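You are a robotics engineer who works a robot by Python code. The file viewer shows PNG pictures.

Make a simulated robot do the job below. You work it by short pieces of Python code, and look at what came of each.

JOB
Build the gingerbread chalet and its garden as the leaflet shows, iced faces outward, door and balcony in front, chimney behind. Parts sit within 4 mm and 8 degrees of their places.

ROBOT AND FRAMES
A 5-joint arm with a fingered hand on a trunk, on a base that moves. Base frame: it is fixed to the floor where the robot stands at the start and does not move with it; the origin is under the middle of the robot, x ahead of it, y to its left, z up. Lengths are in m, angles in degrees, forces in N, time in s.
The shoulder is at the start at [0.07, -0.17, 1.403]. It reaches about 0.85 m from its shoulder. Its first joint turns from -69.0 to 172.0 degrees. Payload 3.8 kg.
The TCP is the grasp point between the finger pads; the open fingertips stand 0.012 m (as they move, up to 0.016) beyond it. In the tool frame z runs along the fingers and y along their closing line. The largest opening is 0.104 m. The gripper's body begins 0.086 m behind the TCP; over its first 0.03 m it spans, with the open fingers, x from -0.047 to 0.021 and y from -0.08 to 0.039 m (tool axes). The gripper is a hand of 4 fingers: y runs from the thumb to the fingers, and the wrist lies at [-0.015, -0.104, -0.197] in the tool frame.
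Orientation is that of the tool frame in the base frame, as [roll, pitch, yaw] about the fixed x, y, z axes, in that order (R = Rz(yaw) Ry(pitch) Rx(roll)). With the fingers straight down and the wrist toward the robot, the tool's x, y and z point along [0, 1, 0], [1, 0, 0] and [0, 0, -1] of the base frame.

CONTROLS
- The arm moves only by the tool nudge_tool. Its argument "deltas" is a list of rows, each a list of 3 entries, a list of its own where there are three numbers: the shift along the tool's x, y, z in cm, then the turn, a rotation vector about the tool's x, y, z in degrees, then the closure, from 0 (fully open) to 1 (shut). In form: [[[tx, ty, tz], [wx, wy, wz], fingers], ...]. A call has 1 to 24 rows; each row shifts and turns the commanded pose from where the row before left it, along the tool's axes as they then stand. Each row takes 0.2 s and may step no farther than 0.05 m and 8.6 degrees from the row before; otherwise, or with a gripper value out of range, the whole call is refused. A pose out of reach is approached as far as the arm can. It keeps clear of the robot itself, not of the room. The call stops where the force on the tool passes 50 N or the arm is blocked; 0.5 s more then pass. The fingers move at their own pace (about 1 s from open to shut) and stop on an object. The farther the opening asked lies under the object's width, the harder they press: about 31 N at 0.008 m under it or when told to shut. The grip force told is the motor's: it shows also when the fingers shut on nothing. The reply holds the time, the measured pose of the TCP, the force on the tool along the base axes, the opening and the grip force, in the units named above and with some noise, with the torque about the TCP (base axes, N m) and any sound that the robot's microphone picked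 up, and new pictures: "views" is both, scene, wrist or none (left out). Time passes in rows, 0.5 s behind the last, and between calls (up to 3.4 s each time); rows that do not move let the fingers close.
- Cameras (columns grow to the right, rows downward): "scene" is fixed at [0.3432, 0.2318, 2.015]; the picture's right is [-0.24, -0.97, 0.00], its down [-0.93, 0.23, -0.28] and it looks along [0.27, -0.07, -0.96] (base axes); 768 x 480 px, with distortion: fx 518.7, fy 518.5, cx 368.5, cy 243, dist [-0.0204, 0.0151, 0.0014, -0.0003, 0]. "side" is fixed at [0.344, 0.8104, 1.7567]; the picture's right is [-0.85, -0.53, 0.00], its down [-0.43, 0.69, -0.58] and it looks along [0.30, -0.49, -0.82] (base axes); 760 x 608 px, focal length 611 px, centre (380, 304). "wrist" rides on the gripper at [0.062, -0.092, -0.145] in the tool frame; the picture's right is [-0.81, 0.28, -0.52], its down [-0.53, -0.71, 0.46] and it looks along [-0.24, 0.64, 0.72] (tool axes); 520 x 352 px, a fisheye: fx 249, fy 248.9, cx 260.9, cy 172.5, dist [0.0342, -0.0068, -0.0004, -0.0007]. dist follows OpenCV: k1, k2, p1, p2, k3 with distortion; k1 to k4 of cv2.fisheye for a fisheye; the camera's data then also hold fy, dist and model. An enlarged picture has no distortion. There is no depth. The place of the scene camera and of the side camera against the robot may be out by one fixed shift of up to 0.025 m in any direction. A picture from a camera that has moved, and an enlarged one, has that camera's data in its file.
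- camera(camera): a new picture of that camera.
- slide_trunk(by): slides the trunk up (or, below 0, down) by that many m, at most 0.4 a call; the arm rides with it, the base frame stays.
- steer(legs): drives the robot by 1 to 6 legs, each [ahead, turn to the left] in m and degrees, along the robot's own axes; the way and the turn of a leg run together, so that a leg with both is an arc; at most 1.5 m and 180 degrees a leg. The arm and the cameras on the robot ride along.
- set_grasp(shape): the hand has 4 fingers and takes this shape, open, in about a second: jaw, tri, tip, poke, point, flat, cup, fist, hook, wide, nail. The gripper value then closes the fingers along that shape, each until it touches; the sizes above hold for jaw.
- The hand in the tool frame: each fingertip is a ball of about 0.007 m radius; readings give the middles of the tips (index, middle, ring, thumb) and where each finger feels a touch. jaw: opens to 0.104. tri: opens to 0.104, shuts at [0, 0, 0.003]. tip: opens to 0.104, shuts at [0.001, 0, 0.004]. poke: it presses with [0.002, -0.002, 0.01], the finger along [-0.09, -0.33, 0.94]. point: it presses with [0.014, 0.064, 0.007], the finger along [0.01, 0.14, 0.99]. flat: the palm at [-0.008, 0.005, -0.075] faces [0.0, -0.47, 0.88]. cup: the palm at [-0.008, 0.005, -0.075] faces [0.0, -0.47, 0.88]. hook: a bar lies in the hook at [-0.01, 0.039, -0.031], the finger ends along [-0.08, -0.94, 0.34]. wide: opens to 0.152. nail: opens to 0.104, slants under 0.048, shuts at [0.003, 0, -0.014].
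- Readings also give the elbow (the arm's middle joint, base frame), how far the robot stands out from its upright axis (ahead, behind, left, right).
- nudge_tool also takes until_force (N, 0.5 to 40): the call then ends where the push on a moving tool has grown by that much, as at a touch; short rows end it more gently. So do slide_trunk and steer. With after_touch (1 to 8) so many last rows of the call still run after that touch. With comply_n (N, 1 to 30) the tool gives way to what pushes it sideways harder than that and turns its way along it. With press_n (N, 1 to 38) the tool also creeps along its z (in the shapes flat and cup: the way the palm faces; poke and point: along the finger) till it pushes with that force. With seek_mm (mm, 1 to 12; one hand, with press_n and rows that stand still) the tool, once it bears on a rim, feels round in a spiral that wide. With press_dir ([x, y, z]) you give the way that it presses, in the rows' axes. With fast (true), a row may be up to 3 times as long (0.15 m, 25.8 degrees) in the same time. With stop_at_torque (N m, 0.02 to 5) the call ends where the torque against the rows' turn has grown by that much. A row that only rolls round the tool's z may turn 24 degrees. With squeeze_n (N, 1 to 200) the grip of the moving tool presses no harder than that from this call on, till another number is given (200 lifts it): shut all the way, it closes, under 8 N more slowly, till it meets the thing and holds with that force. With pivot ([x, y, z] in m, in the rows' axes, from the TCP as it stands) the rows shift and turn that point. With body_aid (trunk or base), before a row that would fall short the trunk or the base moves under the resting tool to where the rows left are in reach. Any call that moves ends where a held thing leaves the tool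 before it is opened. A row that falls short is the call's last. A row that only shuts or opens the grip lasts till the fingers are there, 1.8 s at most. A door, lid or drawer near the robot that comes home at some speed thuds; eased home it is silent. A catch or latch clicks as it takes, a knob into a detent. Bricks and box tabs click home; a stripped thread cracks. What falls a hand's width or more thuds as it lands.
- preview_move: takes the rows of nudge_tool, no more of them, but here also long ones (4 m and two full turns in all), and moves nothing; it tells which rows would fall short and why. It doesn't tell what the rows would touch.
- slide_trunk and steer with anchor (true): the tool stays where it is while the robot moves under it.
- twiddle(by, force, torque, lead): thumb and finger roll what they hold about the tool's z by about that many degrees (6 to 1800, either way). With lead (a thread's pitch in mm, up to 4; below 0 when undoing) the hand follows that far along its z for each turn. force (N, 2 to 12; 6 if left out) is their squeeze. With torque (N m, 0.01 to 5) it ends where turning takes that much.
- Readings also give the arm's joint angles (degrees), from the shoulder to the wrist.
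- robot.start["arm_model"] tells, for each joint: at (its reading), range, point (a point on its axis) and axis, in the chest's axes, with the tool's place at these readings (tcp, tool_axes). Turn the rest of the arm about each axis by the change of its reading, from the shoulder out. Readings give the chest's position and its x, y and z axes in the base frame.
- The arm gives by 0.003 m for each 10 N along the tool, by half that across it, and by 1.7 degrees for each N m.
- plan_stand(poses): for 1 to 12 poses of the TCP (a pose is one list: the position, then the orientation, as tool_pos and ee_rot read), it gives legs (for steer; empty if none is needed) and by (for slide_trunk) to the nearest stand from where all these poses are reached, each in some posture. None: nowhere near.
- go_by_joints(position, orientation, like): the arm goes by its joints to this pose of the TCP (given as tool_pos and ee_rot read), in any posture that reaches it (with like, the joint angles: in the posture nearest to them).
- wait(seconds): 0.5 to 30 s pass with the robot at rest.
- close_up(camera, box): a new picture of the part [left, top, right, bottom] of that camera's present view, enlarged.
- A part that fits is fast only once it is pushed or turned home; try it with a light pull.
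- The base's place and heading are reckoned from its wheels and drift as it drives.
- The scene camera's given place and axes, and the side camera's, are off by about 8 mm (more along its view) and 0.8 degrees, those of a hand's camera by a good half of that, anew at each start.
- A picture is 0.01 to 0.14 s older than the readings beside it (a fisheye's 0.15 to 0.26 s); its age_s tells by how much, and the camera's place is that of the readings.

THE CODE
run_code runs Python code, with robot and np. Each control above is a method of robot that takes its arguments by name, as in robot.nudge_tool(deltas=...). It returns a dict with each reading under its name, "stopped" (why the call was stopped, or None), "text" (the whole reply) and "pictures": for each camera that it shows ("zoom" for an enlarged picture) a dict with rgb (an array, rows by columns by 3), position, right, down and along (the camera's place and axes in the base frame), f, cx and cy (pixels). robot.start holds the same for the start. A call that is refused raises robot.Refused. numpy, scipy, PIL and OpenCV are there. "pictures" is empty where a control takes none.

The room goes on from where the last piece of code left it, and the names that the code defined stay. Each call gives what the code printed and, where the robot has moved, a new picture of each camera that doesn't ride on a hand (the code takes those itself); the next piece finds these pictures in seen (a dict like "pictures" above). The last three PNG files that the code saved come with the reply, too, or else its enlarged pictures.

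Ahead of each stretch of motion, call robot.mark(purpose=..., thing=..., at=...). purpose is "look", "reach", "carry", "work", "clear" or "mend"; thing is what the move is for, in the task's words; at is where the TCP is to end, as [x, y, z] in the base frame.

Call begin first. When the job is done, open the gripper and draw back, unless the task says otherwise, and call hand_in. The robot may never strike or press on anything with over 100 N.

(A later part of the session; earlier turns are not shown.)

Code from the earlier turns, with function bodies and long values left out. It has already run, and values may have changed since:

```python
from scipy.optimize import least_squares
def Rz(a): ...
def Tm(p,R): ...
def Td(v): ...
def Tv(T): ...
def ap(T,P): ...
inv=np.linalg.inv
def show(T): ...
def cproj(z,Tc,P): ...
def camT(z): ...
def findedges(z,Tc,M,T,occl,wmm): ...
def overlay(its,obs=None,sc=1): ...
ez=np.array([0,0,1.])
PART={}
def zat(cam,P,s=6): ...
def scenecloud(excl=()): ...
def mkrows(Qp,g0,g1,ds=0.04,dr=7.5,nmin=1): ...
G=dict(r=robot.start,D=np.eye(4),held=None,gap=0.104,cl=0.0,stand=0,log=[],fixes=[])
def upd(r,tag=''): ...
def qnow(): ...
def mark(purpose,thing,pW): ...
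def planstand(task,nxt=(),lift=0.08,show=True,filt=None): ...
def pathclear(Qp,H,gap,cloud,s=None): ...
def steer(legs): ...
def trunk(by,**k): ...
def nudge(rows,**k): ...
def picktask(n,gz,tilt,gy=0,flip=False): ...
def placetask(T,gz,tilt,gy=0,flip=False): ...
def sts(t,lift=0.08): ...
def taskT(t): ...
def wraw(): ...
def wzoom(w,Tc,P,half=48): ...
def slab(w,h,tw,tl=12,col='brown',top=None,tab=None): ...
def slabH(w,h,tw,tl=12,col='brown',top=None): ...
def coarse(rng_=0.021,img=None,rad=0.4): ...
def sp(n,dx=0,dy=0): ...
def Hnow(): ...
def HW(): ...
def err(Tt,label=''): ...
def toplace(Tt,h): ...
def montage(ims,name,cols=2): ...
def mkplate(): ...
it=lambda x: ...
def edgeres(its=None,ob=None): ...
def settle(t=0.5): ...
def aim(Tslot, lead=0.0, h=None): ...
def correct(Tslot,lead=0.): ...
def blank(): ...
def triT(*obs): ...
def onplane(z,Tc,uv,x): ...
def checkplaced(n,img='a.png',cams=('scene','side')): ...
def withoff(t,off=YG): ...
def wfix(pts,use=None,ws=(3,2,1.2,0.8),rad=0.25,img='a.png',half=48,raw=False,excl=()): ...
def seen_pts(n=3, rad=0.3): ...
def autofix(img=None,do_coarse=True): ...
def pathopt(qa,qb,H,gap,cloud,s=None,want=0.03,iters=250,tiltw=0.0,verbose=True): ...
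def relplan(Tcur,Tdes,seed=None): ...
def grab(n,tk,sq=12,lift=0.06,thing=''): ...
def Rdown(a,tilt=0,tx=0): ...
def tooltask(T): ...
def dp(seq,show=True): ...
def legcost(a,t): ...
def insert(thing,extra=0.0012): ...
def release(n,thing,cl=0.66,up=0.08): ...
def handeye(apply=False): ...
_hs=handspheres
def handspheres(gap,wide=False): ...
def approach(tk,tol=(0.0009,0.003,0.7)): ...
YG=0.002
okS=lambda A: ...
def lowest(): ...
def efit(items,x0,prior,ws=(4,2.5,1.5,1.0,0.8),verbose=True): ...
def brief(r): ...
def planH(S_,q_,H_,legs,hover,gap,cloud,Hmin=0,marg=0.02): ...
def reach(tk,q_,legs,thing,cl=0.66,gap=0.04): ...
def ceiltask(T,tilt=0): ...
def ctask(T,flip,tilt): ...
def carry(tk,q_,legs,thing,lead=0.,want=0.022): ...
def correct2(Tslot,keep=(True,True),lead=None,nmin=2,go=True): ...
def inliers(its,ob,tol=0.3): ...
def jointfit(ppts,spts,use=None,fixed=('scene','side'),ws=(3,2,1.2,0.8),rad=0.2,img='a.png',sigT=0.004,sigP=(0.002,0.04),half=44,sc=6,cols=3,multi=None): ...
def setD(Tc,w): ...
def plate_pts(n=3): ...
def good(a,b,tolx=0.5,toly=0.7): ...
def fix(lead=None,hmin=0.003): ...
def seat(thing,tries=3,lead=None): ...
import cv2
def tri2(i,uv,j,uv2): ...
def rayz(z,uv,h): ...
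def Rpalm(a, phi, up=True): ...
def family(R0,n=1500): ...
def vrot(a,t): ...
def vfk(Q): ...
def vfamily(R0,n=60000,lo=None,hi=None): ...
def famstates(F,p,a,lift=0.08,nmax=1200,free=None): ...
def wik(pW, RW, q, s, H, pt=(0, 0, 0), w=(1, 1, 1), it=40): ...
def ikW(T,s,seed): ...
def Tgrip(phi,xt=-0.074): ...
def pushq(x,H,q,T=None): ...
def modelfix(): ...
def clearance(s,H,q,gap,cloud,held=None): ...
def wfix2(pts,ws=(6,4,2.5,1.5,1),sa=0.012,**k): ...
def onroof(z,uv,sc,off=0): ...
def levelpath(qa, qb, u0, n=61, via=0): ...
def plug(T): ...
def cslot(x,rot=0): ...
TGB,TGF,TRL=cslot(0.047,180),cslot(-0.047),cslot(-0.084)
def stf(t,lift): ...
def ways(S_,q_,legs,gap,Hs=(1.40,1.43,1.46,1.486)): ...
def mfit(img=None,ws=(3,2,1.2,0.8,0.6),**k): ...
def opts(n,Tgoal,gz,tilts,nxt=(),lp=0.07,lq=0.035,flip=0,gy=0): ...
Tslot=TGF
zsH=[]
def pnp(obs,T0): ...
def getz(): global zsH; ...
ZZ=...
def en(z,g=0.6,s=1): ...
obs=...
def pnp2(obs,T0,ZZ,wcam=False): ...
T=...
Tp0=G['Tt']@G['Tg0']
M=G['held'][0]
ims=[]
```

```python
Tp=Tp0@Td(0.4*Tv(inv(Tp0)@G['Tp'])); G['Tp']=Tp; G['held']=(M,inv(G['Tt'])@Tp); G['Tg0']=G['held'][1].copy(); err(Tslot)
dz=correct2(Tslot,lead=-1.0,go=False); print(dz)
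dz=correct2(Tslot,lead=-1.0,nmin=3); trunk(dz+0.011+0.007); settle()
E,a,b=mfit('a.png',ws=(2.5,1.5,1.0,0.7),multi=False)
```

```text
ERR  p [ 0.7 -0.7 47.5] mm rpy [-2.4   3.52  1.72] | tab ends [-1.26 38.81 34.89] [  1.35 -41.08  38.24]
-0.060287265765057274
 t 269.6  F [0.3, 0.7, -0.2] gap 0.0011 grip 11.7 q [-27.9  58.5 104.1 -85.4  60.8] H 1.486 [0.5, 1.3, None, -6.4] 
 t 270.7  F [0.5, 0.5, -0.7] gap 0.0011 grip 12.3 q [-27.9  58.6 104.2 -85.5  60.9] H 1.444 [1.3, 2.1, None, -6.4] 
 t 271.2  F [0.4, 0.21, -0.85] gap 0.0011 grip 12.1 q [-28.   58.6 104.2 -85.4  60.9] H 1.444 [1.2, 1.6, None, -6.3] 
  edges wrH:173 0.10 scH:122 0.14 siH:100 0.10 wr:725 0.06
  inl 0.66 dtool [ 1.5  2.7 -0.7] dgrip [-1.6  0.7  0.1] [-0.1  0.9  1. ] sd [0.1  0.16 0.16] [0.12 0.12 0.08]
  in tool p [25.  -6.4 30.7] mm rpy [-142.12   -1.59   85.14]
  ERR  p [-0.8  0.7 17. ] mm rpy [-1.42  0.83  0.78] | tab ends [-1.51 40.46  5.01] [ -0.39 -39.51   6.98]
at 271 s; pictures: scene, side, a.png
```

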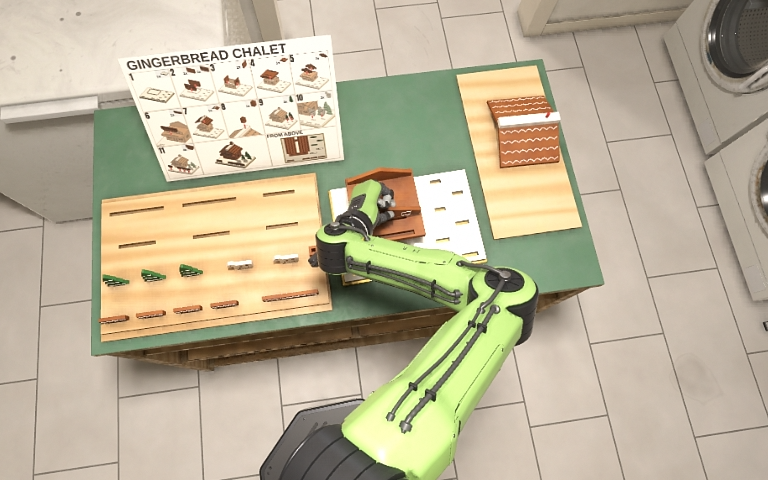

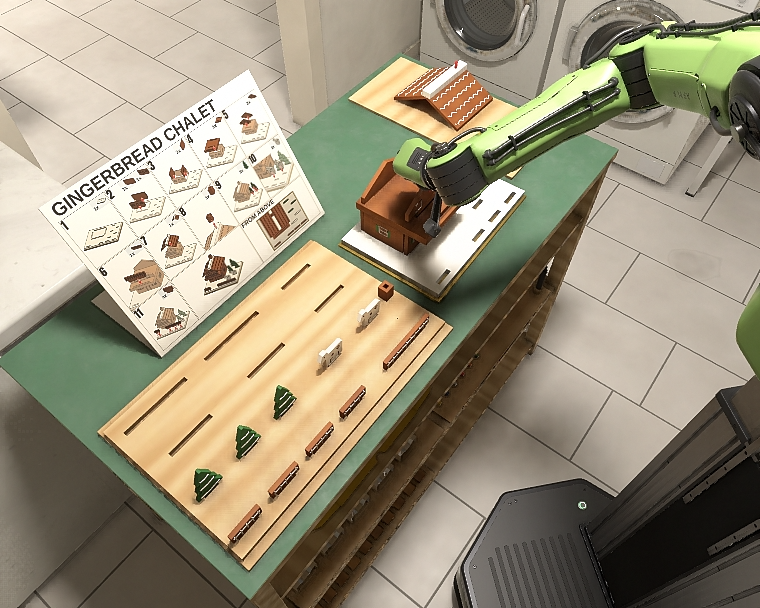

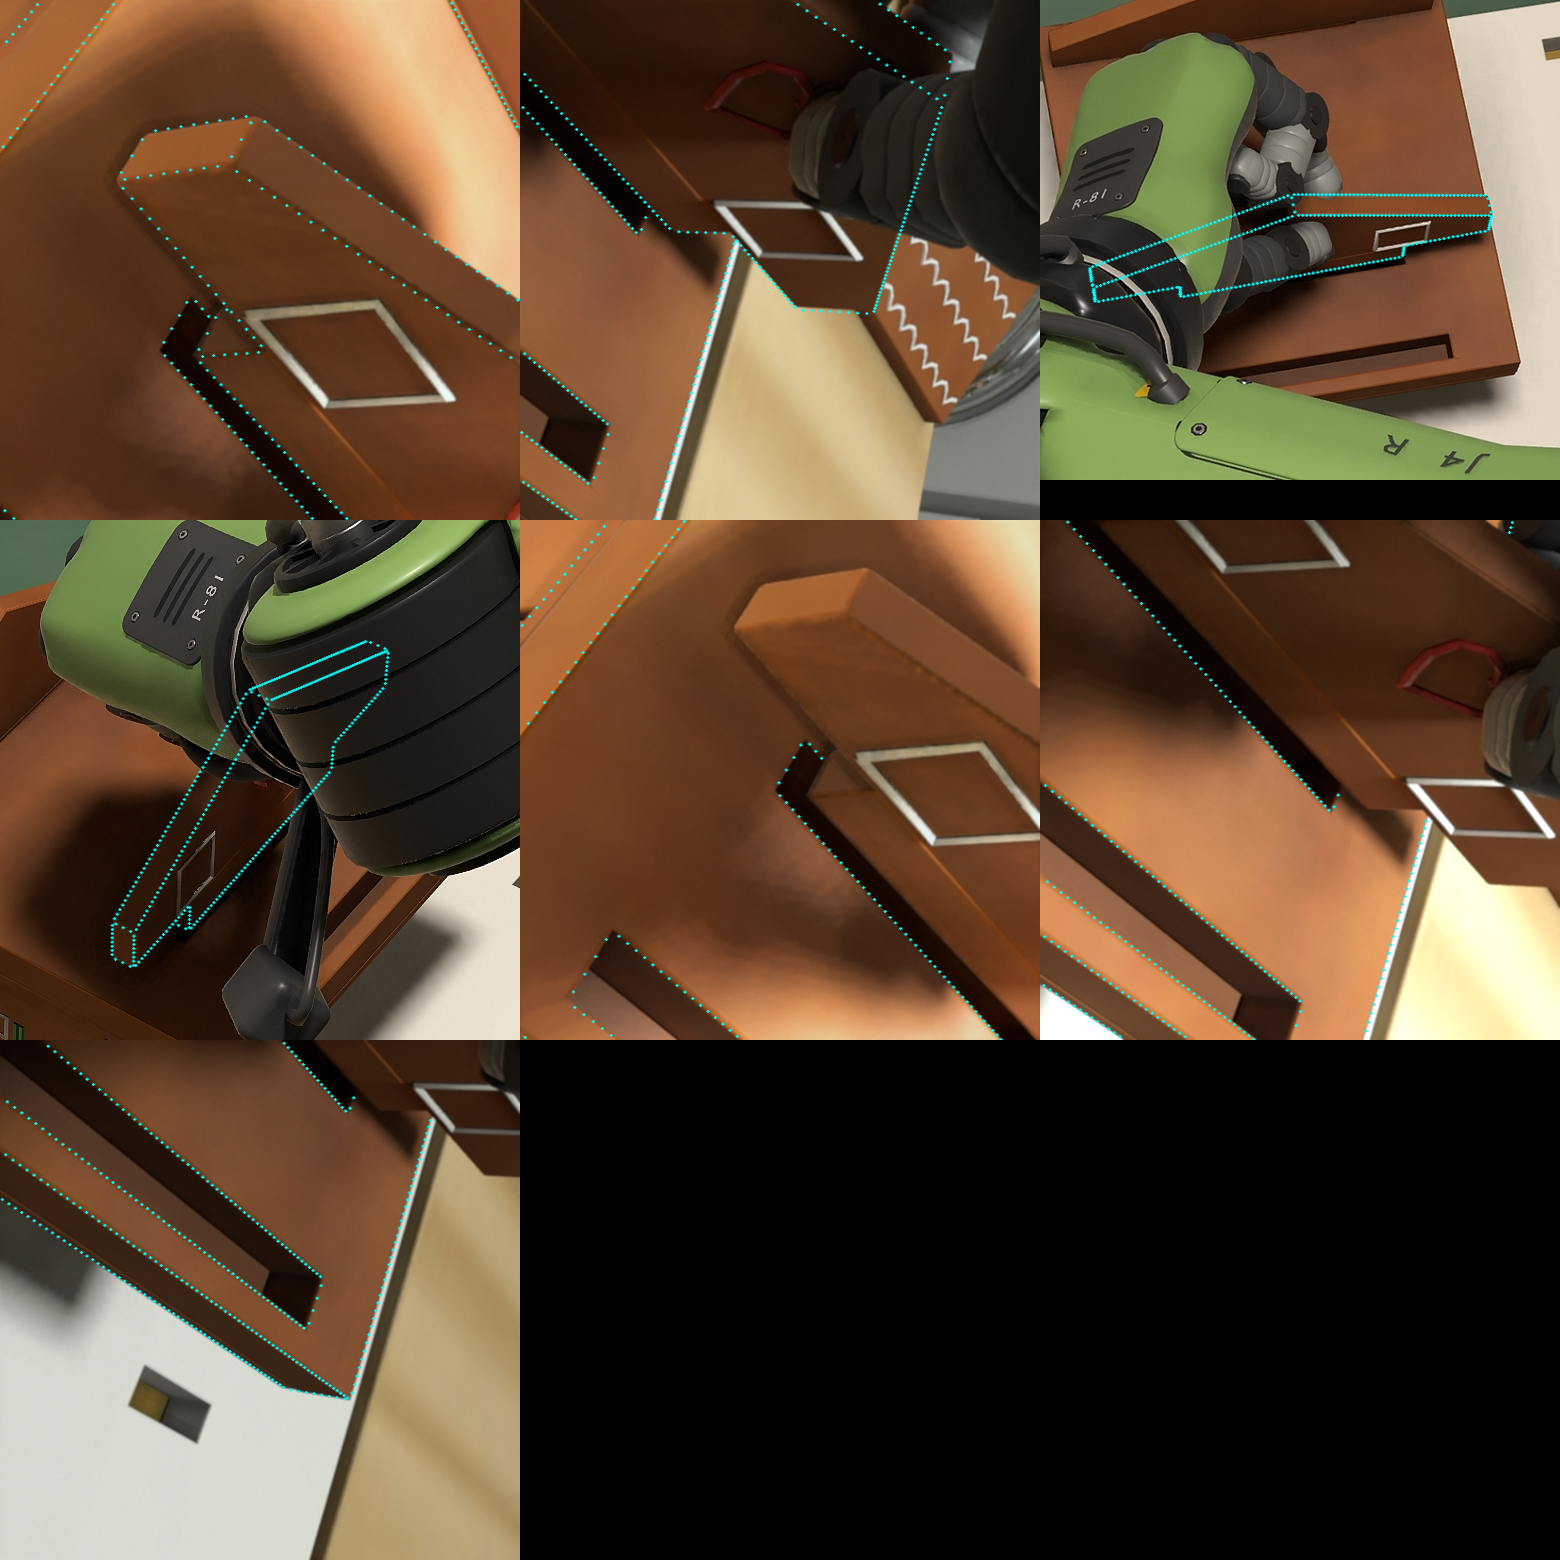

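```python
G['Tg0']=G['held'][1].copy(); fix(); settle()
ok=seat('gable',tries=2); print(ok); montage(overlay(G['its'])[:6],'a.png',3)
```

```text
t 271.7  F [-0.7, 0.1, -1.2] gap 0.0012 grip 12.3 q [-27.4  58.3 103.7 -85.7  60.6] H 1.444 [1.0, 1.6, None, -6.5] 
 t 272.2  F [0.08, 0.17, -0.42] gap 0.0013 grip 12.2 q [-27.4  58.3 103.7 -85.7  60.7] H 1.444 [0.5, 2.3, None, -5.4] 
  edges wrH:180 0.12 scH:130 0.12 siH:88 0.13 wr:712 0.06
  inl 0.64 dtool [-0.7 -1.1  0.4] dgrip [ 1.   0.  -0.3] [ 0.4 -0.7 -0.9] sd [0.09 0.15 0.15] [0.12 0.13 0.07]
  in tool p [25.3 -5.4 31. ] mm rpy [-141.77   -1.55   86.28]
  ERR  p [ 1.   0.6 16.4] mm rpy [-1.06  0.04 -0.59] | tab ends [ 1.38 40.36  4.62] [  0.55 -39.62   6.1 ]
 t 272.9  F [-0.4, 0.3, -0.8] gap 0.0013 grip 11.6 q [-28.   58.6 104.  -85.3  60.9] H 1.444 [1.3, 1.8, None, -5.2] 
 t 273.4  F [-0.32, 0.12, -0.04] gap 0.0013 grip 11.5 q [-28.   58.6 104.  -85.3  60.9] H 1.444 [1.6, 1.6, None, -6.6] 
  edges wrH:184 0.12 scH:125 0.12 siH:90 0.11 wr:714 0.07
  inl 0.63 dtool [ 0.3 -0.6  0.3] dgrip [-0.1  0.1  0.1] [ 0.  -0.1 -0. ] sd [0.09 0.15 0.15] [0.12 0.13 0.07]
  in tool p [25.3 -5.5 30.8] mm rpy [-141.73   -1.49   86.35]
  ERR  p [ 0.3  0.4 16.2] mm rpy [-1.02  0.03 -0.09] | tab ends [ 0.39 40.2   4.53] [  0.27 -39.78   5.94]
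 t 275.0  F [0.9, 0.2, 1.3] gap 0.0013 grip 11.9 q [-28.1  58.8 104.2 -85.3  61.3] H 1.427 [1.4, 1.8, None, -6.0] 
  sank 17.0 of 16.2 mm
  edges wrH:119 0.13 scH:103 0.11 siH:71 0.06 wr:738 0.07
  inl 0.59 dtool [-1.  -1.5  0.3] dgrip [-0.8  1.3  0.4] [ 0.5  0.1 -0.1] sd [0.12 0.18 0.15] [0.13 0.2  0.08]
  in tool p [26.  -6.2 29.7] mm rpy [-141.23   -1.58   86.34]
  ERR  p [0.  1.1 0.8] mm rpy [-0.29 -0.23 -0.15] | tab ends [  0.19  41.07 -10.37] [ -0.03 -38.93  -9.97]
True
at 275 s; pictures: scene, side, z.png, a.png
```

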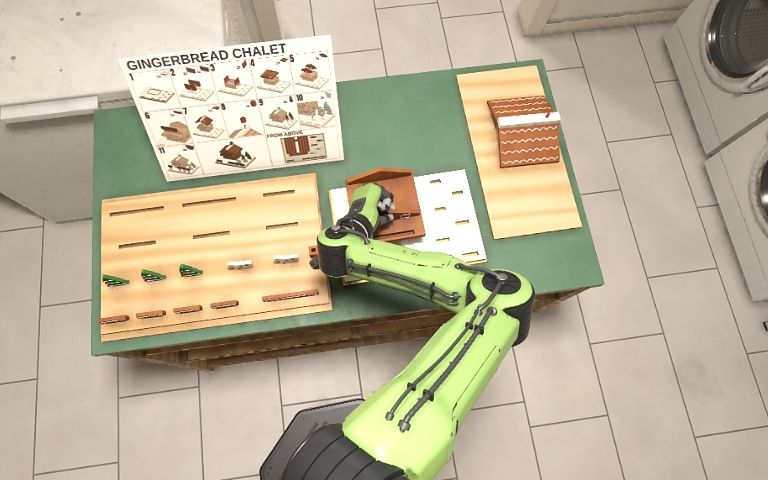

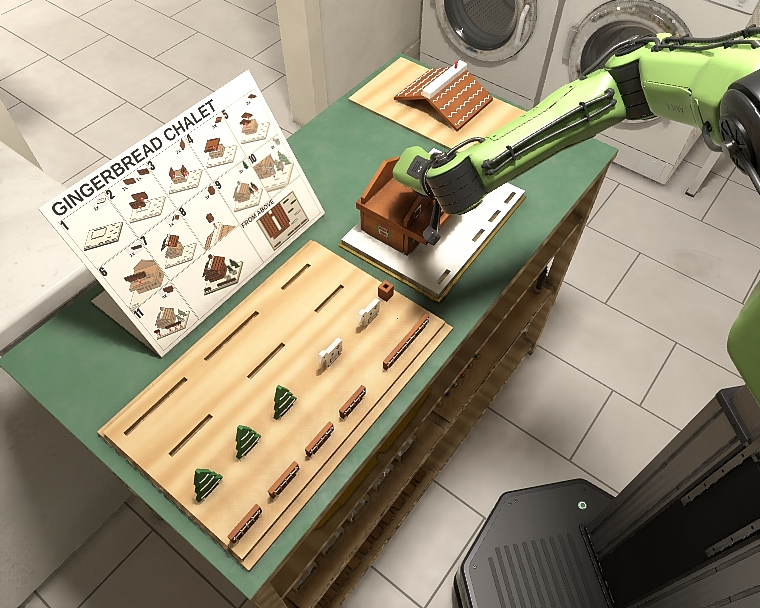

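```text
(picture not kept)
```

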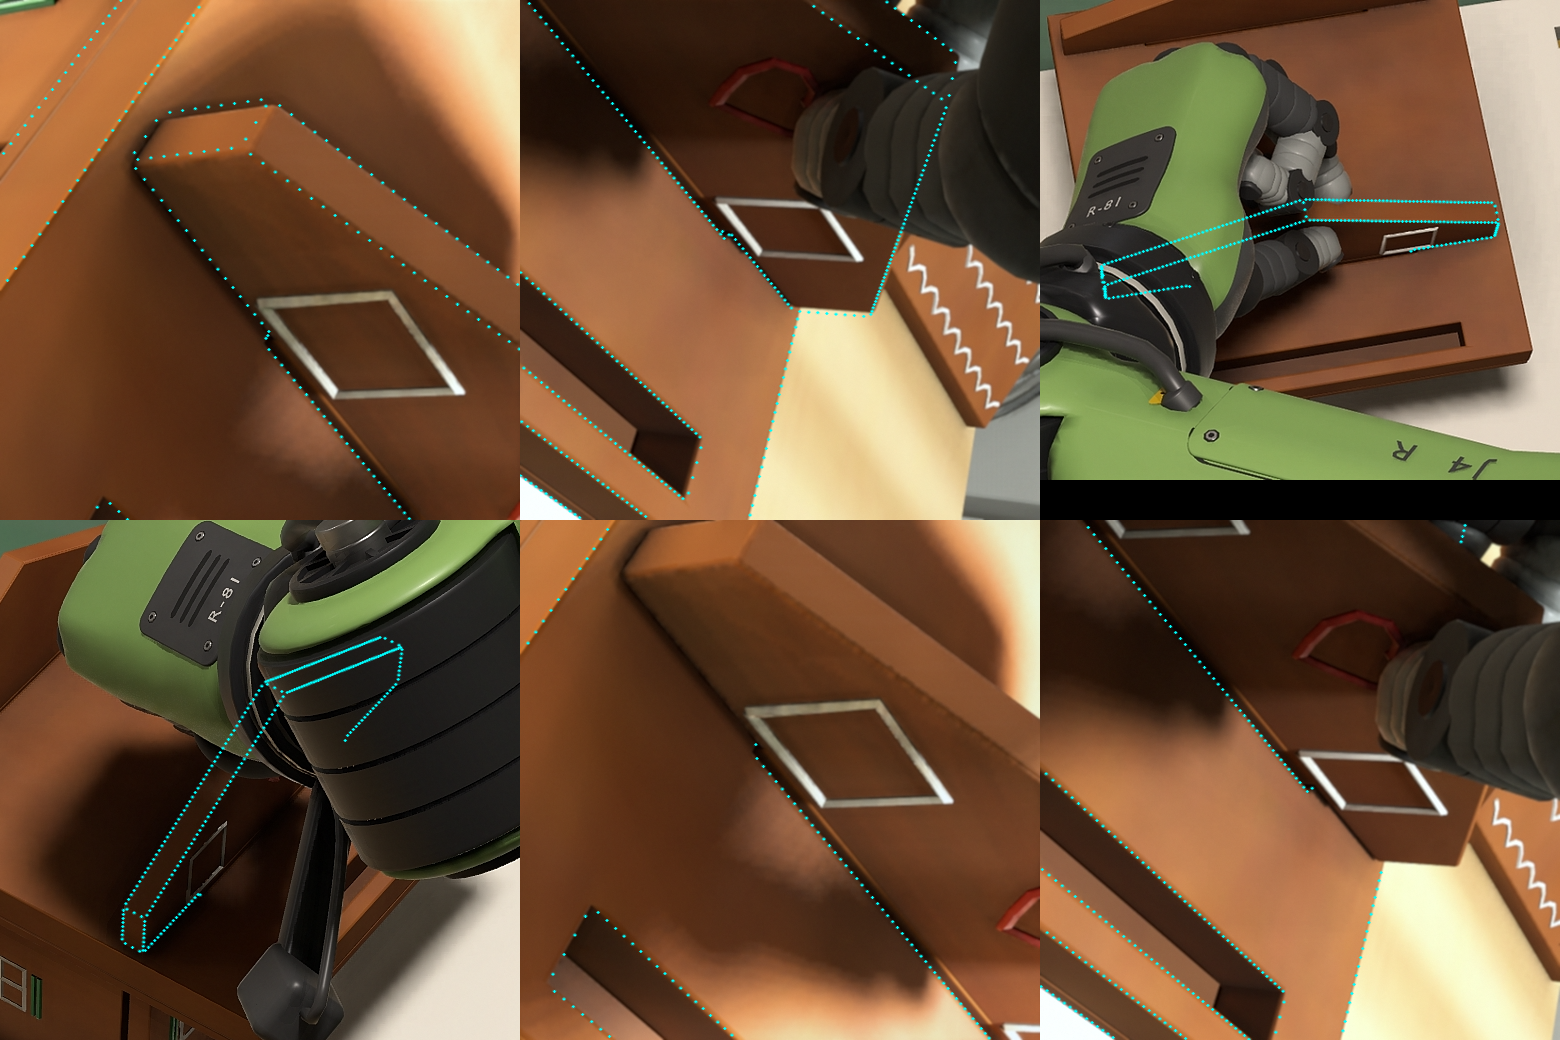

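```python
release('g2','gable',up=0.055); trunk(1.486-Hnow()); checkplaced('g2')
cloud=scenecloud()
def handclear(T,gap,cloud,ups=(0,0.01,0.02,0.03,0.045)):
    hs=handspheres(gap); o=[]
    for u in ups:
        C=ap(T,hs[:,:3])+u*ez; d,i=cloud[0].query(C); d=d-hs[:,3]; k=d.argmin(); o.append((round(d[k]*1000,1),k,cloud[1][i[k]]))
    return min(o)
cg=scenecloud([n for n in PART if n not in('g1','g2')]); cc_=scenecloud([n for n in PART if n!='ceil'])
for gy in (0.03,0.04,0.046,-0.04):
    for tl in (-30,-20,-10,0,15):
        T=taskT(withoff(placetask(TRL,0.0135,tl,gy),YG)); print(gy,tl,[handclear(T,g,cg)[:2] for g in (0.008,0.02)],handclear(T,0.02,cc_,(0,))[:2])
```

```text
t 276.5  F [0.08, -0.01, 0.67] gap 0.0338 grip 0.0 q [-28.2  58.7 104.1 -85.2  61.3] H 1.427  
 t 277.8  F [-0.5, 0.2, -1.0] gap 0.0331 grip 0.0 q [-28.3  58.9 104.3 -85.3  61.5] H 1.486  
  edges sc:90 0.13 si:124 0.14
  PLACED g2 p [-0.2  1.3  0.8] mm rpy [ 0.08 -0.1  -0.04] sd [0.23 0.23 0.5 ] [0.49 0.22 0.15]
0.03 -30 [(np.float64(-6.2), np.int64(17)), (np.float64(-7.2), np.int64(15))] (np.float64(0.5), np.int64(0))
0.03 -20 [(np.float64(-7.5), np.int64(18)), (np.float64(-7.2), np.int64(18))] (np.float64(1.1), np.int64(0))
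0.03 -10 [(np.float64(-6.4), np.int64(17)), (np.float64(-7.6), np.int64(18))] (np.float64(2.0), np.int64(0))
0.03 0 [(np.float64(-7.2), np.int64(17)), (np.float64(-7.9), np.int64(18))] (np.float64(2.9), np.int64(12))
0.03 15 [(np.float64(-7.4), np.int64(19)), (np.float64(-7.1), np.int64(18))] (np.float64(0.3), np.int64(12))
0.04 -30 [(np.float64(-6.2), np.int64(17)), (np.float64(-7.4), np.int64(15))] (np.float64(0.6), np.int64(0))
0.04 -20 [(np.float64(-6.5), np.int64(17)), (np.float64(-7.3), np.int64(15))] (np.float64(1.3), np.int64(0))
0.04 -10 [(np.float64(-7.2), np.int64(17)), (np.float64(-6.5), np.int64(15))] (np.float64(2.0), np.int64(0))
0.04 0 [(np.float64(-6.7), np.int64(17)), (np.float64(-7.8), np.int64(18))] (np.float64(2.9), np.int64(12))
0.04 15 [(np.float64(-7.7), np.int64(19)), (np.float64(-8.3), np.int64(18))] (np.float64(0.2), np.int64(12))
0.046 -30 [(np.float64(-6.8), np.int64(17)), (np.float64(-7.1), np.int64(15))] (np.float64(0.5), np.int64(0))
0.046 -20 [(np.float64(-6.8), np.int64(17)), (np.float64(-6.9), np.int64(15))] (np.float64(1.2), np.int64(0))
0.046 -10 [(np.float64(-6.1), np.int64(17)), (np.float64(-6.8), np.int64(15))] (np.float64(2.1), np.int64(0))
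0.046 0 [(np.float64(-7.0), np.int64(18)), (np.float64(-6.9), np.int64(15))] (np.float64(3.0), np.int64(12))
0.046 15 [(np.float64(-7.6), np.int64(31)), (np.float64(-7.6), np.int64(31))] (np.float64(0.4), np.int64(12))
-0.04 -30 [(np.float64(-5.4), np.int64(17)), (np.float64(-6.1), np.int64(15))] (np.float64(0.3), np.int64(0))
-0.04 -20 [(np.float64(-5.4), np.int64(17)), (np.float64(-6.1), np.int64(15))] (np.float64(1.0), np.int64(0))
-0.04 -10 [(np.float64(-5.4), np.int64(17)), (np.float64(-6.5), np.int64(15))] (np.float64(1.7), np.int64(0))
-0.04 0 [(np.float64(-5.6), np.int64(17)), (np.float64(-6.0), np.int64(15))] (np.float64(2.7), np.int64(12))
-0.04 15 [(np.float64(-6.9), np.int64(17)), (np.float64(-7.4), np.int64(15))] (np.float64(-0.0), np.int64(12))
at 278 s; pictures: scene, side, a.png
```

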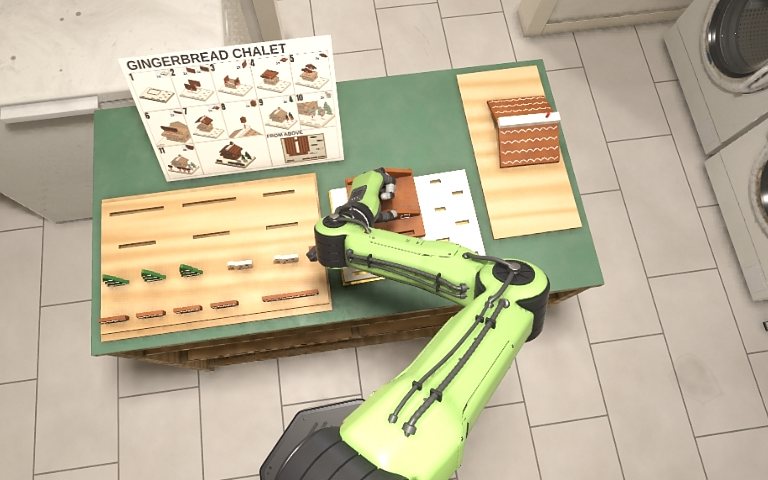

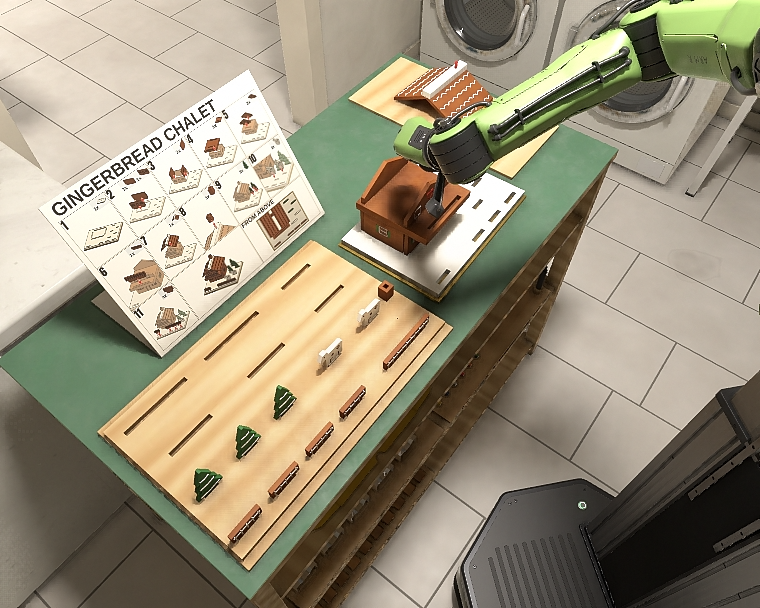

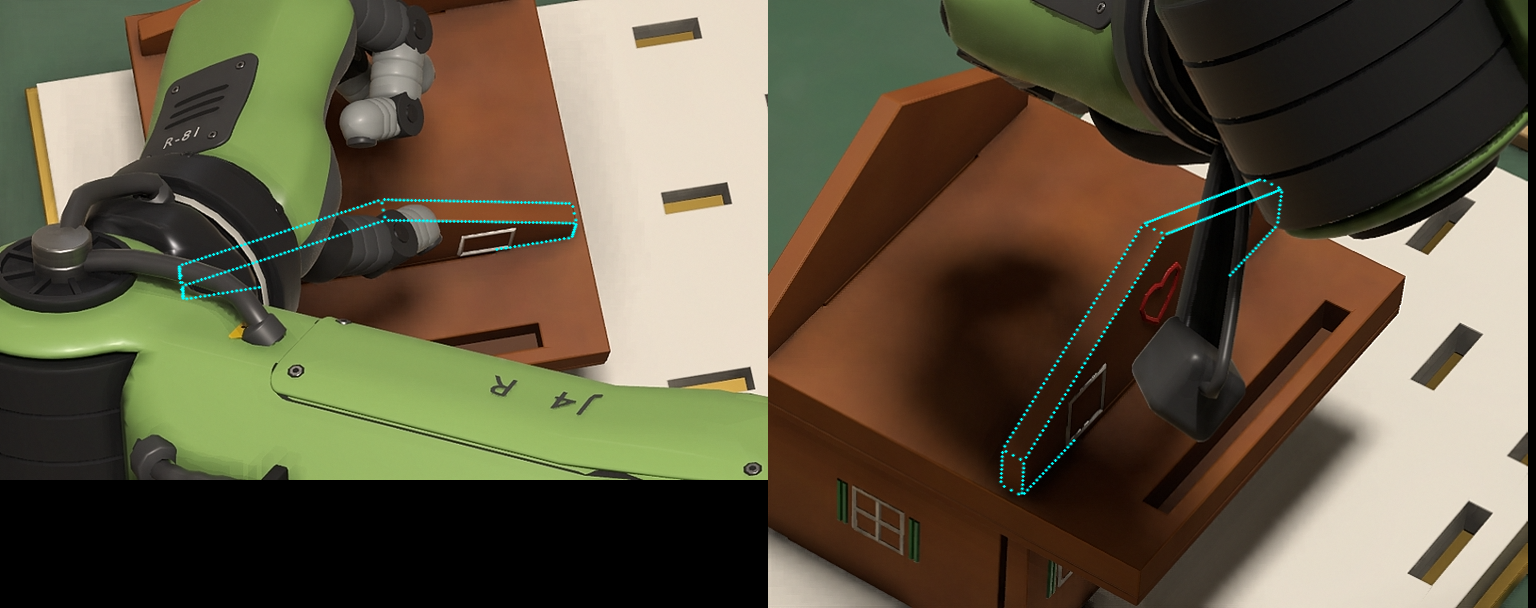

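```python
sh0=G['r']['shape']
for sh in ('tip','tri'):
  G['r']['shape']=sh
  for flip in (0,1):
    for gy in (0,0.02,0.045,-0.045):
        o=[]
        for tl in (-40,-20,0,20):
            T=taskT(withoff(placetask(TRL,0.0175,tl,gy,flip),YG)); o.append((tl,[(float(a),int(b)) for a,b,c in [handclear(T,g,cg) for g in (0.008,0.016)]]))
        print(sh,flip,gy,o)
G['r']['shape']=sh0
```

```text
tip 0 0 [(-40, [(5.4, 7), (3.1, 7)]), (-20, [(2.8, 19), (2.8, 19)]), (0, [(5.8, 7), (3.6, 7)]), (20, [(6.0, 7), (3.8, 7)])]
tip 0 0.02 [(-40, [(7.8, 6), (5.1, 6)]), (-20, [(8.5, 6), (6.0, 6)]), (0, [(2.5, 19), (2.5, 19)]), (20, [(-2.7, 19), (-2.7, 19)])]
tip 0 0.045 [(-40, [(10.9, 5), (8.0, 5)]), (-20, [(11.8, 5), (8.6, 3)]), (0, [(6.1, 31), (6.1, 31)]), (20, [(-6.8, 31), (-6.8, 31)])]
tip 0 -0.045 [(-40, [(3.1, 9), (1.6, 9)]), (-20, [(8.1, 6), (5.5, 6)]), (0, [(10.4, 5), (7.4, 5)]), (20, [(11.7, 5), (8.5, 3)])]
tip 1 0 [(-40, [(-3.0, 41), (-4.8, 41)]), (-20, [(-3.0, 41), (-4.9, 41)]), (0, [(-4.4, 42), (-5.1, 42)]), (20, [(-2.9, 41), (-4.6, 41)])]
tip 1 0.02 [(-40, [(-7.4, 42), (-8.6, 42)]), (-20, [(-4.7, 42), (-5.4, 42)]), (0, [(-2.2, 41), (-3.8, 41)]), (20, [(-0.7, 41), (-2.1, 41)])]
tip 1 0.045 [(-40, [(-4.9, 42), (-5.6, 42)]), (-20, [(1.1, 41), (-1.2, 39)]), (0, [(2.2, 39), (0.1, 39)]), (20, [(3.0, 39), (1.1, 39)])]
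tip 1 -0.045 [(-40, [(3.5, 39), (1.6, 39)]), (-20, [(3.7, 39), (1.8, 39)]), (0, [(2.8, 39), (0.8, 39)]), (20, [(1.4, 39), (-1.0, 39)])]
tri 0 0 [(-40, [(-7.4, 19), (-6.5, 18)]), (-20, [(-8.2, 19), (-6.2, 17)]), (0, [(-6.4, 17), (-6.3, 18)]), (20, [(-6.9, 19), (-6.0, 17)])]
tri 0 0.02 [(-40, [(-6.2, 18), (-5.7, 15)]), (-20, [(-7.6, 18), (-7.2, 18)]), (0, [(-7.2, 19), (-6.3, 18)]), (20, [(-8.0, 19), (-6.6, 18)])]
tri 0 0.045 [(-40, [(-2.5, 17), (-5.5, 15)]), (-20, [(-5.9, 17), (-4.9, 17)]), (0, [(-5.7, 17), (-5.7, 17)]), (20, [(-7.2, 17), (-6.8, 31)])]
tri 0 -0.045 [(-40, [(-1.4, 17), (-3.7, 15)]), (-20, [(-1.7, 15), (-4.0, 15)]), (0, [(-2.3, 15), (-5.3, 15)]), (20, [(-2.3, 17), (-5.2, 15)])]
tri 1 0 [(-40, [(-3.0, 41), (-4.8, 41)]), (-20, [(-3.0, 41), (-4.9, 41)]), (0, [(-4.4, 42), (-5.1, 42)]), (20, [(-2.9, 41), (-4.6, 41)])]
tri 1 0.02 [(-40, [(-7.4, 42), (-8.6, 42)]), (-20, [(-4.7, 42), (-5.4, 42)]), (0, [(-2.2, 41), (-3.8, 41)]), (20, [(-0.7, 41), (-2.1, 41)])]
tri 1 0.045 [(-40, [(-4.9, 42), (-5.6, 42)]), (-20, [(1.1, 41), (-1.2, 39)]), (0, [(2.2, 39), (0.1, 39)]), (20, [(3.0, 39), (1.1, 39)])]
tri 1 -0.045 [(-40, [(3.5, 39), (1.6, 39)]), (-20, [(3.7, 39), (1.8, 39)]), (0, [(2.8, 39), (0.8, 39)]), (20, [(1.4, 39), (-1.0, 39)])]
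at 278 s; pictures: none, as the robot has not moved
```

```python
TR=PART['roof']['T']; aR=np.degrees(np.arctan2(TR[1,1],TR[0,1]))
RP=sts(dict(p=ap(TR,[0,0,0.055]),a=float(aR),tilt=0),0.07); print(aR,len(RP['S']))
O=opts('rail',TRL,0.0175,(-40,-32,-25,-10,0,15),[RP],gy=0.004,lq=0.05)
tl=O[0][1]
```

```text
-7.667334202569062 150
rail tilt -40 total 25.0 C 2.2 1.0 [ 0.06  0.32 76.  ] [ -28.   42.  100. -105.   77.] [ 0.14  0.43 40.  ] [-51.  67. 108. -76.  78.]
rail tilt -32 total 24.5 C 2.3 1.1 [ 0.1   0.35 72.  ] [ -36.   43.  112. -103.   85.] [ 0.1   0.35 36.  ] [-25.  53. 110. -82.  54.]
rail tilt -25 total 24.1 C 2.6 4.1 [ 0.1   0.35 64.  ] [ -32.   45.  121. -104.   82.] [ 0.13  0.04 68.  ] [ -22.   43.  114. -106.   76.]
rail tilt -10 total 24.0 C 2.4 4.1 [ 0.1   0.35 56.  ] [-32.  46. 125. -92.  85.] [ 0.13  0.04 60.  ] [-21.  41. 119. -94.  78.]
rail tilt 0 total 23.5 C 3.2 1.5 [ 0.1   0.35 48.  ] [-28.  42. 128. -84.  80.] [ 0.13  0.37 28.  ] [-57.  88. 109. -38. 114.]
rail tilt 15 total 23.7 C 2.2 1.2 [ 0.1   0.35 44.  ] [-61. 106. 138. -68. 156.] [ 0.1   0.35 28.  ] [-50.  84. 102. -20. 118.]
at 278 s; pictures: none, as the robot has not moved
```

```python
tl=-32; gzr=0.0175; tk=withoff(picktask('rail',gzr,tl,0.004),YG); B=stf(withoff(placetask(TRL,gzr,tl,0.004),YG),0.05)
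S_,q_,H_,legs=planstand(tk,[B,RP],lift=0.07,filt=okS); cloud=scenecloud(); print(legs)
mark('reach','balcony rail',tk['p']); upd(robot.set_grasp(shape='tip')); G['cl']=0; print(G['r']['fingertips'])
ways(S_,q_,legs,0.104,Hs=(1.486,)); print(clearance(S_,H_,q_,0.036,scenecloud(('rail',))))
```

```text
total 24.2
   [ 0.072  0.31  71.782] q [ -27.   43.  107. -104.   79.] H 1.39 C 2.3 G 1.11 d 0.44 a -6 [[-0.045, 30.0]]
   [ 0.098  0.346 36.   ] q [-25.  53. 110. -82.  54.] H 1.42 C 1.1 G 0.85 d 0.42 a -4 [[0.045, -35.68]]
   [ 0.119 -0.019 76.   ] q [-56.  57.  30.  15. 129.] H 1.41 C 5.1 G 1.61 d 0.36 a -8 [[0.0, 74.72], [-0.3706, -34.72]]
[[-0.045, 30.0]]
[[0.0007, 0.0577, 0.0024], [-0.0089, -0.0009, -0.0426], [-0.0254, -0.007, -0.0558], [0.0006, -0.0595, 0.0021]]
1.486 drive first (np.float64(0.049), 'hand-g1', 0.422) (np.float64(0.058), 'hand-cow2') | arm first (np.float64(0.009), 'hand-g2') (np.float64(0.026), 'hand-ceil', 0.422)
(np.float64(0.005460154148536517), 'hand-table')
at 279 s; pictures: scene, side
```

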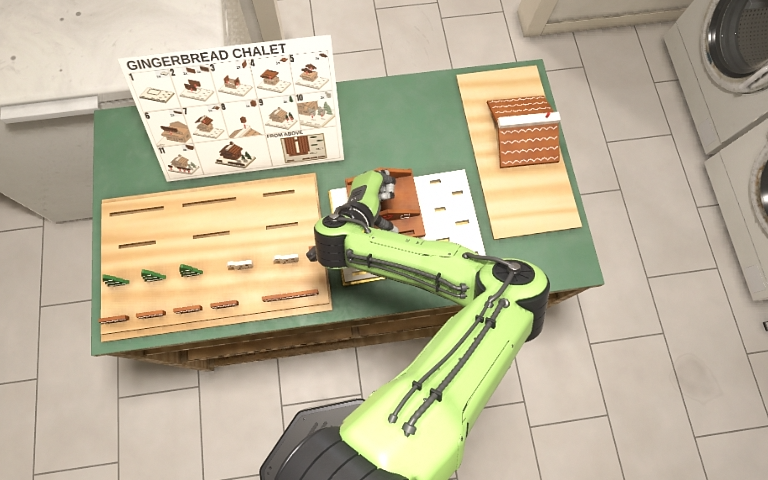

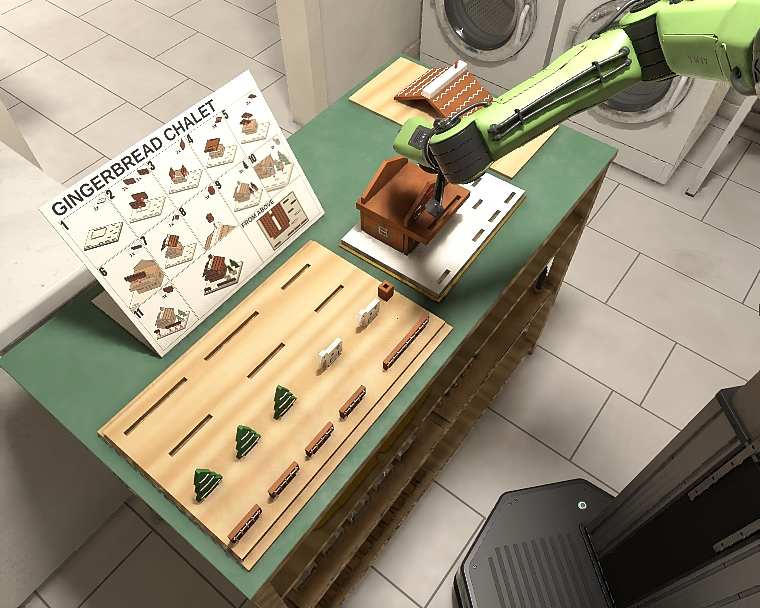

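```python
def reach(tk,q_,legs,thing,cl=0.66,gap=0.04,app=True):
    mark('reach',thing,tk['p'])
    if legs: steer(legs); autofix()
    else: autofix(None,False)
    q1,dz=relplan(G['Tt'],taskT(tk),q_); cloud=scenecloud()
    Qp=pathopt(qnow(),q1,HW(),gap,cloud,want=0.02); assert pathclear(Qp,HW(),gap,cloud)[0]>0.008
    r=nudge(mkrows(Qp,0,cl)); assert not r['stopped']; settle(); autofix(None,False)
    E=inv(Tm(tk['p'],Rz(tk['a'])))@G['Tt']; print('  off',(E[:3,3]*1000).round(1))
    if app: approach(tk)
    blank()
reach(tk,q_,legs,'balcony rail',cl=0.75,app=False); print(G['r']['fingertips'])
P=ap(G['Tt'],[-0.01,0.015,-0.03]); zs=[zat('scene',P,10),zat('side',P,10)]; w=wraw(); Tcw=G['D']@camT(w); zs.append(wzoom(w,Tcw,P,60))
ims=[]
for z,Tc in zip(zs,[camT(zs[0]),camT(zs[1]),Tcw]):
    im=en(z,0.7)
    for u in cproj(z,Tc,ap(G['Tt'],G['r']['fingertips'])): cv2.circle(im,(int(u[0]),int(u[1])),4,(255,0,0),1)
    ims.append(im)
montage(ims,'a.png')
```

```text
t 280.8  F [0.2, -0.3, -0.6] gap 0.0918 grip 0.1 q [-28.3  58.9 104.3 -85.4  61.5] H 1.485  
 stand [ 0.0728  0.3095 71.3101]
  coarse -2.0 1.3 0.3 score 19.7 next 15.8 n 449
  wfix n 1240 med 0.16 x [-0.5  1.5  0.7] [-0.08 -0.01 -0.1 ] sd [0.13 0.12 0.11]
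  path via [0. 0. 0. 0. 0. 0. 0. 0. 0. 0.] pen 0.000 (np.float64(0.07), 'hand-cow2')
 t 286.6  F [-0.5, 0.7, 0.1] gap 0.0267 grip 0.1 q [ -26.9   42.7  107.3 -104.2   78.5] H 1.485  
 t 287.1  F [-0.11, 0.14, -0.19] gap 0.0277 grip 0.1 q [ -26.9   42.6  107.2 -104.1   78.5] H 1.485  
  wfix n 1447 med 0.11 x [ 1.2 -0.3 -0.8] [0.08 0.03 0.01] sd [0.06 0.06 0.09]
  off [ 1.1 -0.3 94.5]
[[0.0007, 0.0198, 0.0046], [-0.009, -0.0047, -0.0473], [-0.0252, -0.0074, -0.0541], [0.0003, -0.0212, 0.0032]]
at 287 s; pictures: scene, side, z.png, a.png
```

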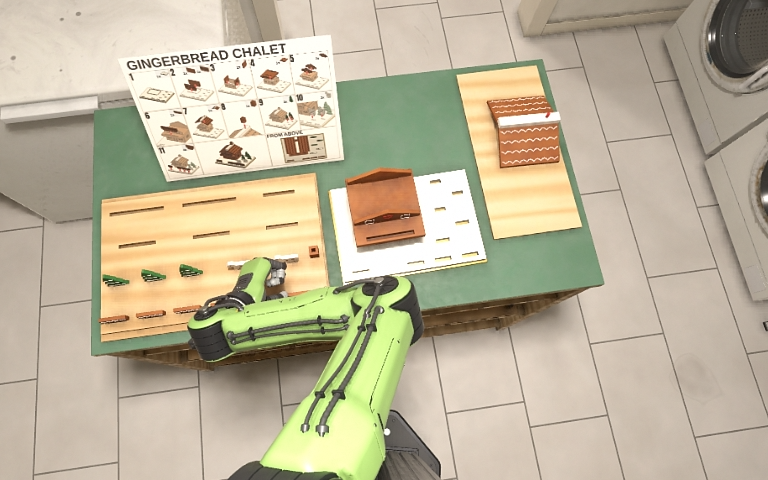

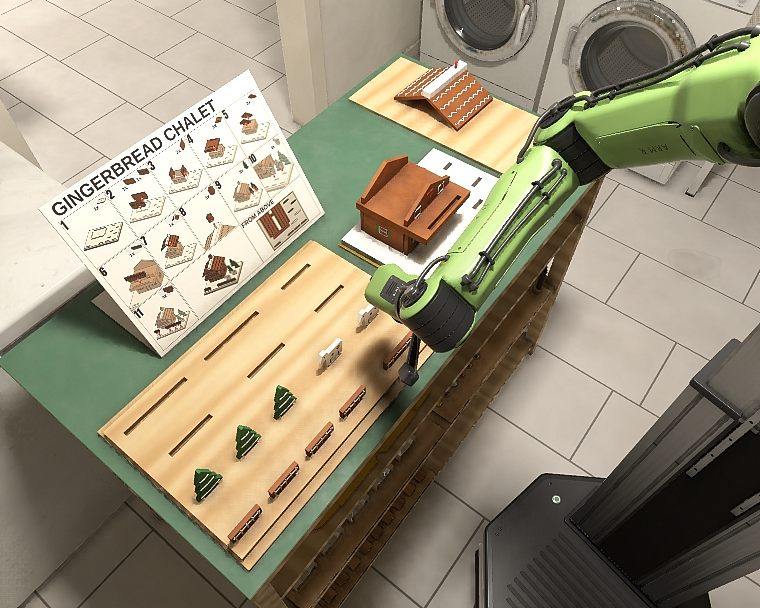

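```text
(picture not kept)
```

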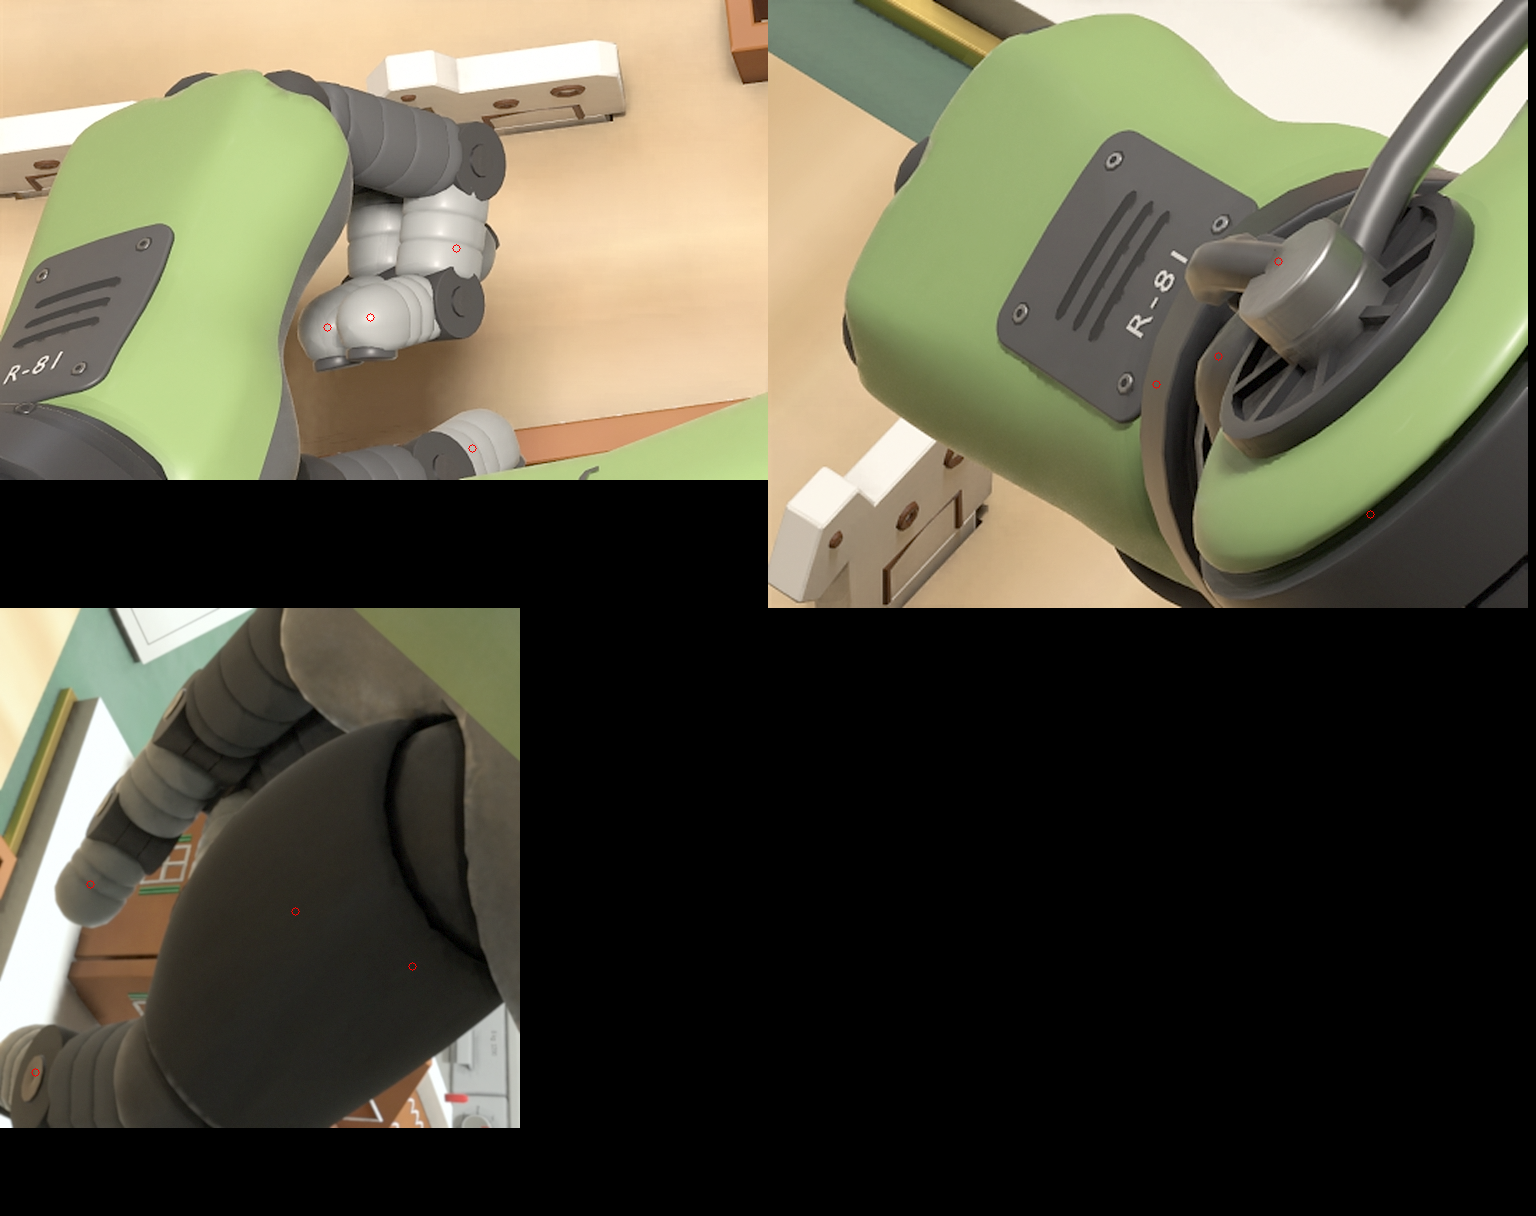

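```python
def onx(z,Tc,uv,x):
    T=inv(G['Tt'])@Tc; d=T[:3,:3]@np.array([(uv[0]-z['cx'])/z['f'],(uv[1]-z['cy'])/z['f'],1]); p=T[:3,3]; return ((p+d*(x-p[0])/d[0])*1000).round(1)
print('ring PIP',onx(zs[0],camT(zs[0]),(481,160),-0.036),'DIP',onx(zs[0],camT(zs[0]),(458,298),-0.034),'MCP',onx(zs[0],camT(zs[0]),(300,100),-0.033),'mid MCP',onx(zs[0],camT(zs[0]),(205,100),-0.011))
print('mid phalanx',onx(zs[0],camT(zs[0]),(376,240),-0.010),'ring phalanx',onx(zs[0],camT(zs[0]),(442,235),-0.027))
print('idx PIP',onx(zs[2],Tcw,(175,97),0.0135),'DIP',onx(zs[2],Tcw,(108,197),0.010))
```

```text
ring PIP [-36.   23.7 -30.7] DIP [-34.   -3.9 -39. ] MCP [-33.   29.2 -77.4] mid MCP [-11.   34.8 -78.2]
mid phalanx [-10.   14.1 -32.2] ring phalanx [-27.   10.8 -33.3]
idx PIP [ 13.5  30.7 -36.1] DIP [ 10.   23.6 -13.3]
at 287 s; pictures: none, as the robot has not moved
```

```python
def handspheres(gap,wide=False):
    S=_hs(gap).copy(); sh=G['r']['shape']; u=gap/0.104
    def ch(pts,rs):
        pts=np.array(pts)/1000; return np.array([np.r_[pts[i]*(1-s)+pts[i+1]*s,(rs[i]*(1-s)+rs[i+1]*s)/1000] for i in range(3) for s in np.linspace(0,1,4)])
    if sh in('tri','tip'): S[24:36]=ch([(-25,-7,-54),(-26,-3,-38),(-28,24,-31),(-33,29,-78)],[7,8,9,11])
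    if sh=='tip':
        S[12:24]=ch([(-9,-4,-46),(-9.5,-1,-32),(-10,28,-26),(-11,35,-79)],[7,8,9.5,11])
        S[0:12]=ch([(1,gap*500+7,4),(3,12+41*u,-12),(6,23+22*u,-36),(10,27,-80)],[7,8,9,11])
    return S
for gy in (0.02,0.03,0.04,0.048):
    for up in (0,0.005):
        T=taskT(withoff(placetask(TRL,0.018+up,-32,gy),0.0012)); print(gy,up,[(float(a),int(b)) for a,b,c in [handclear(T,g,cg) for g in (0.008,0.016)]])
print([ (t,l['fingertips'],l['finger_gap']) for t,l in G['log'][-3:]])
```

```text
0.02 0 [(-2.4, 19), (-2.4, 19)]
0.02 0.005 [(1.6, 19), (1.6, 19)]
0.03 0 [(1.7, 19), (1.7, 19)]
0.03 0.005 [(6.0, 19), (4.9, 5)]
0.04 0 [(5.9, 19), (5.0, 5)]
0.04 0.005 [(9.2, 3), (6.2, 3)]
0.048 0 [(9.0, 3), (6.0, 3)]
0.048 0.005 [(10.4, 3), (7.2, 2)]
[('steer', [[-0.0006, 0.059, 0.0015], [-0.0084, -0.004, -0.0464], [-0.0254, -0.007, -0.0558], [0.0006, -0.0595, 0.0021]], 0.0918), ('nudge', [[0.0001, 0.0189, 0.0032], [-0.0087, -0.0046, -0.0483], [-0.0252, -0.0074, -0.0541], [0.0009, -0.0203, 0.0028]], 0.0267), ('wait', [[0.0007, 0.0198, 0.0046], [-0.009, -0.0047, -0.0473], [-0.0252, -0.0074, -0.0541], [0.0003, -0.0212, 0.0032]], 0.0277)]
at 287 s; pictures: none, as the robot has not moved
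```

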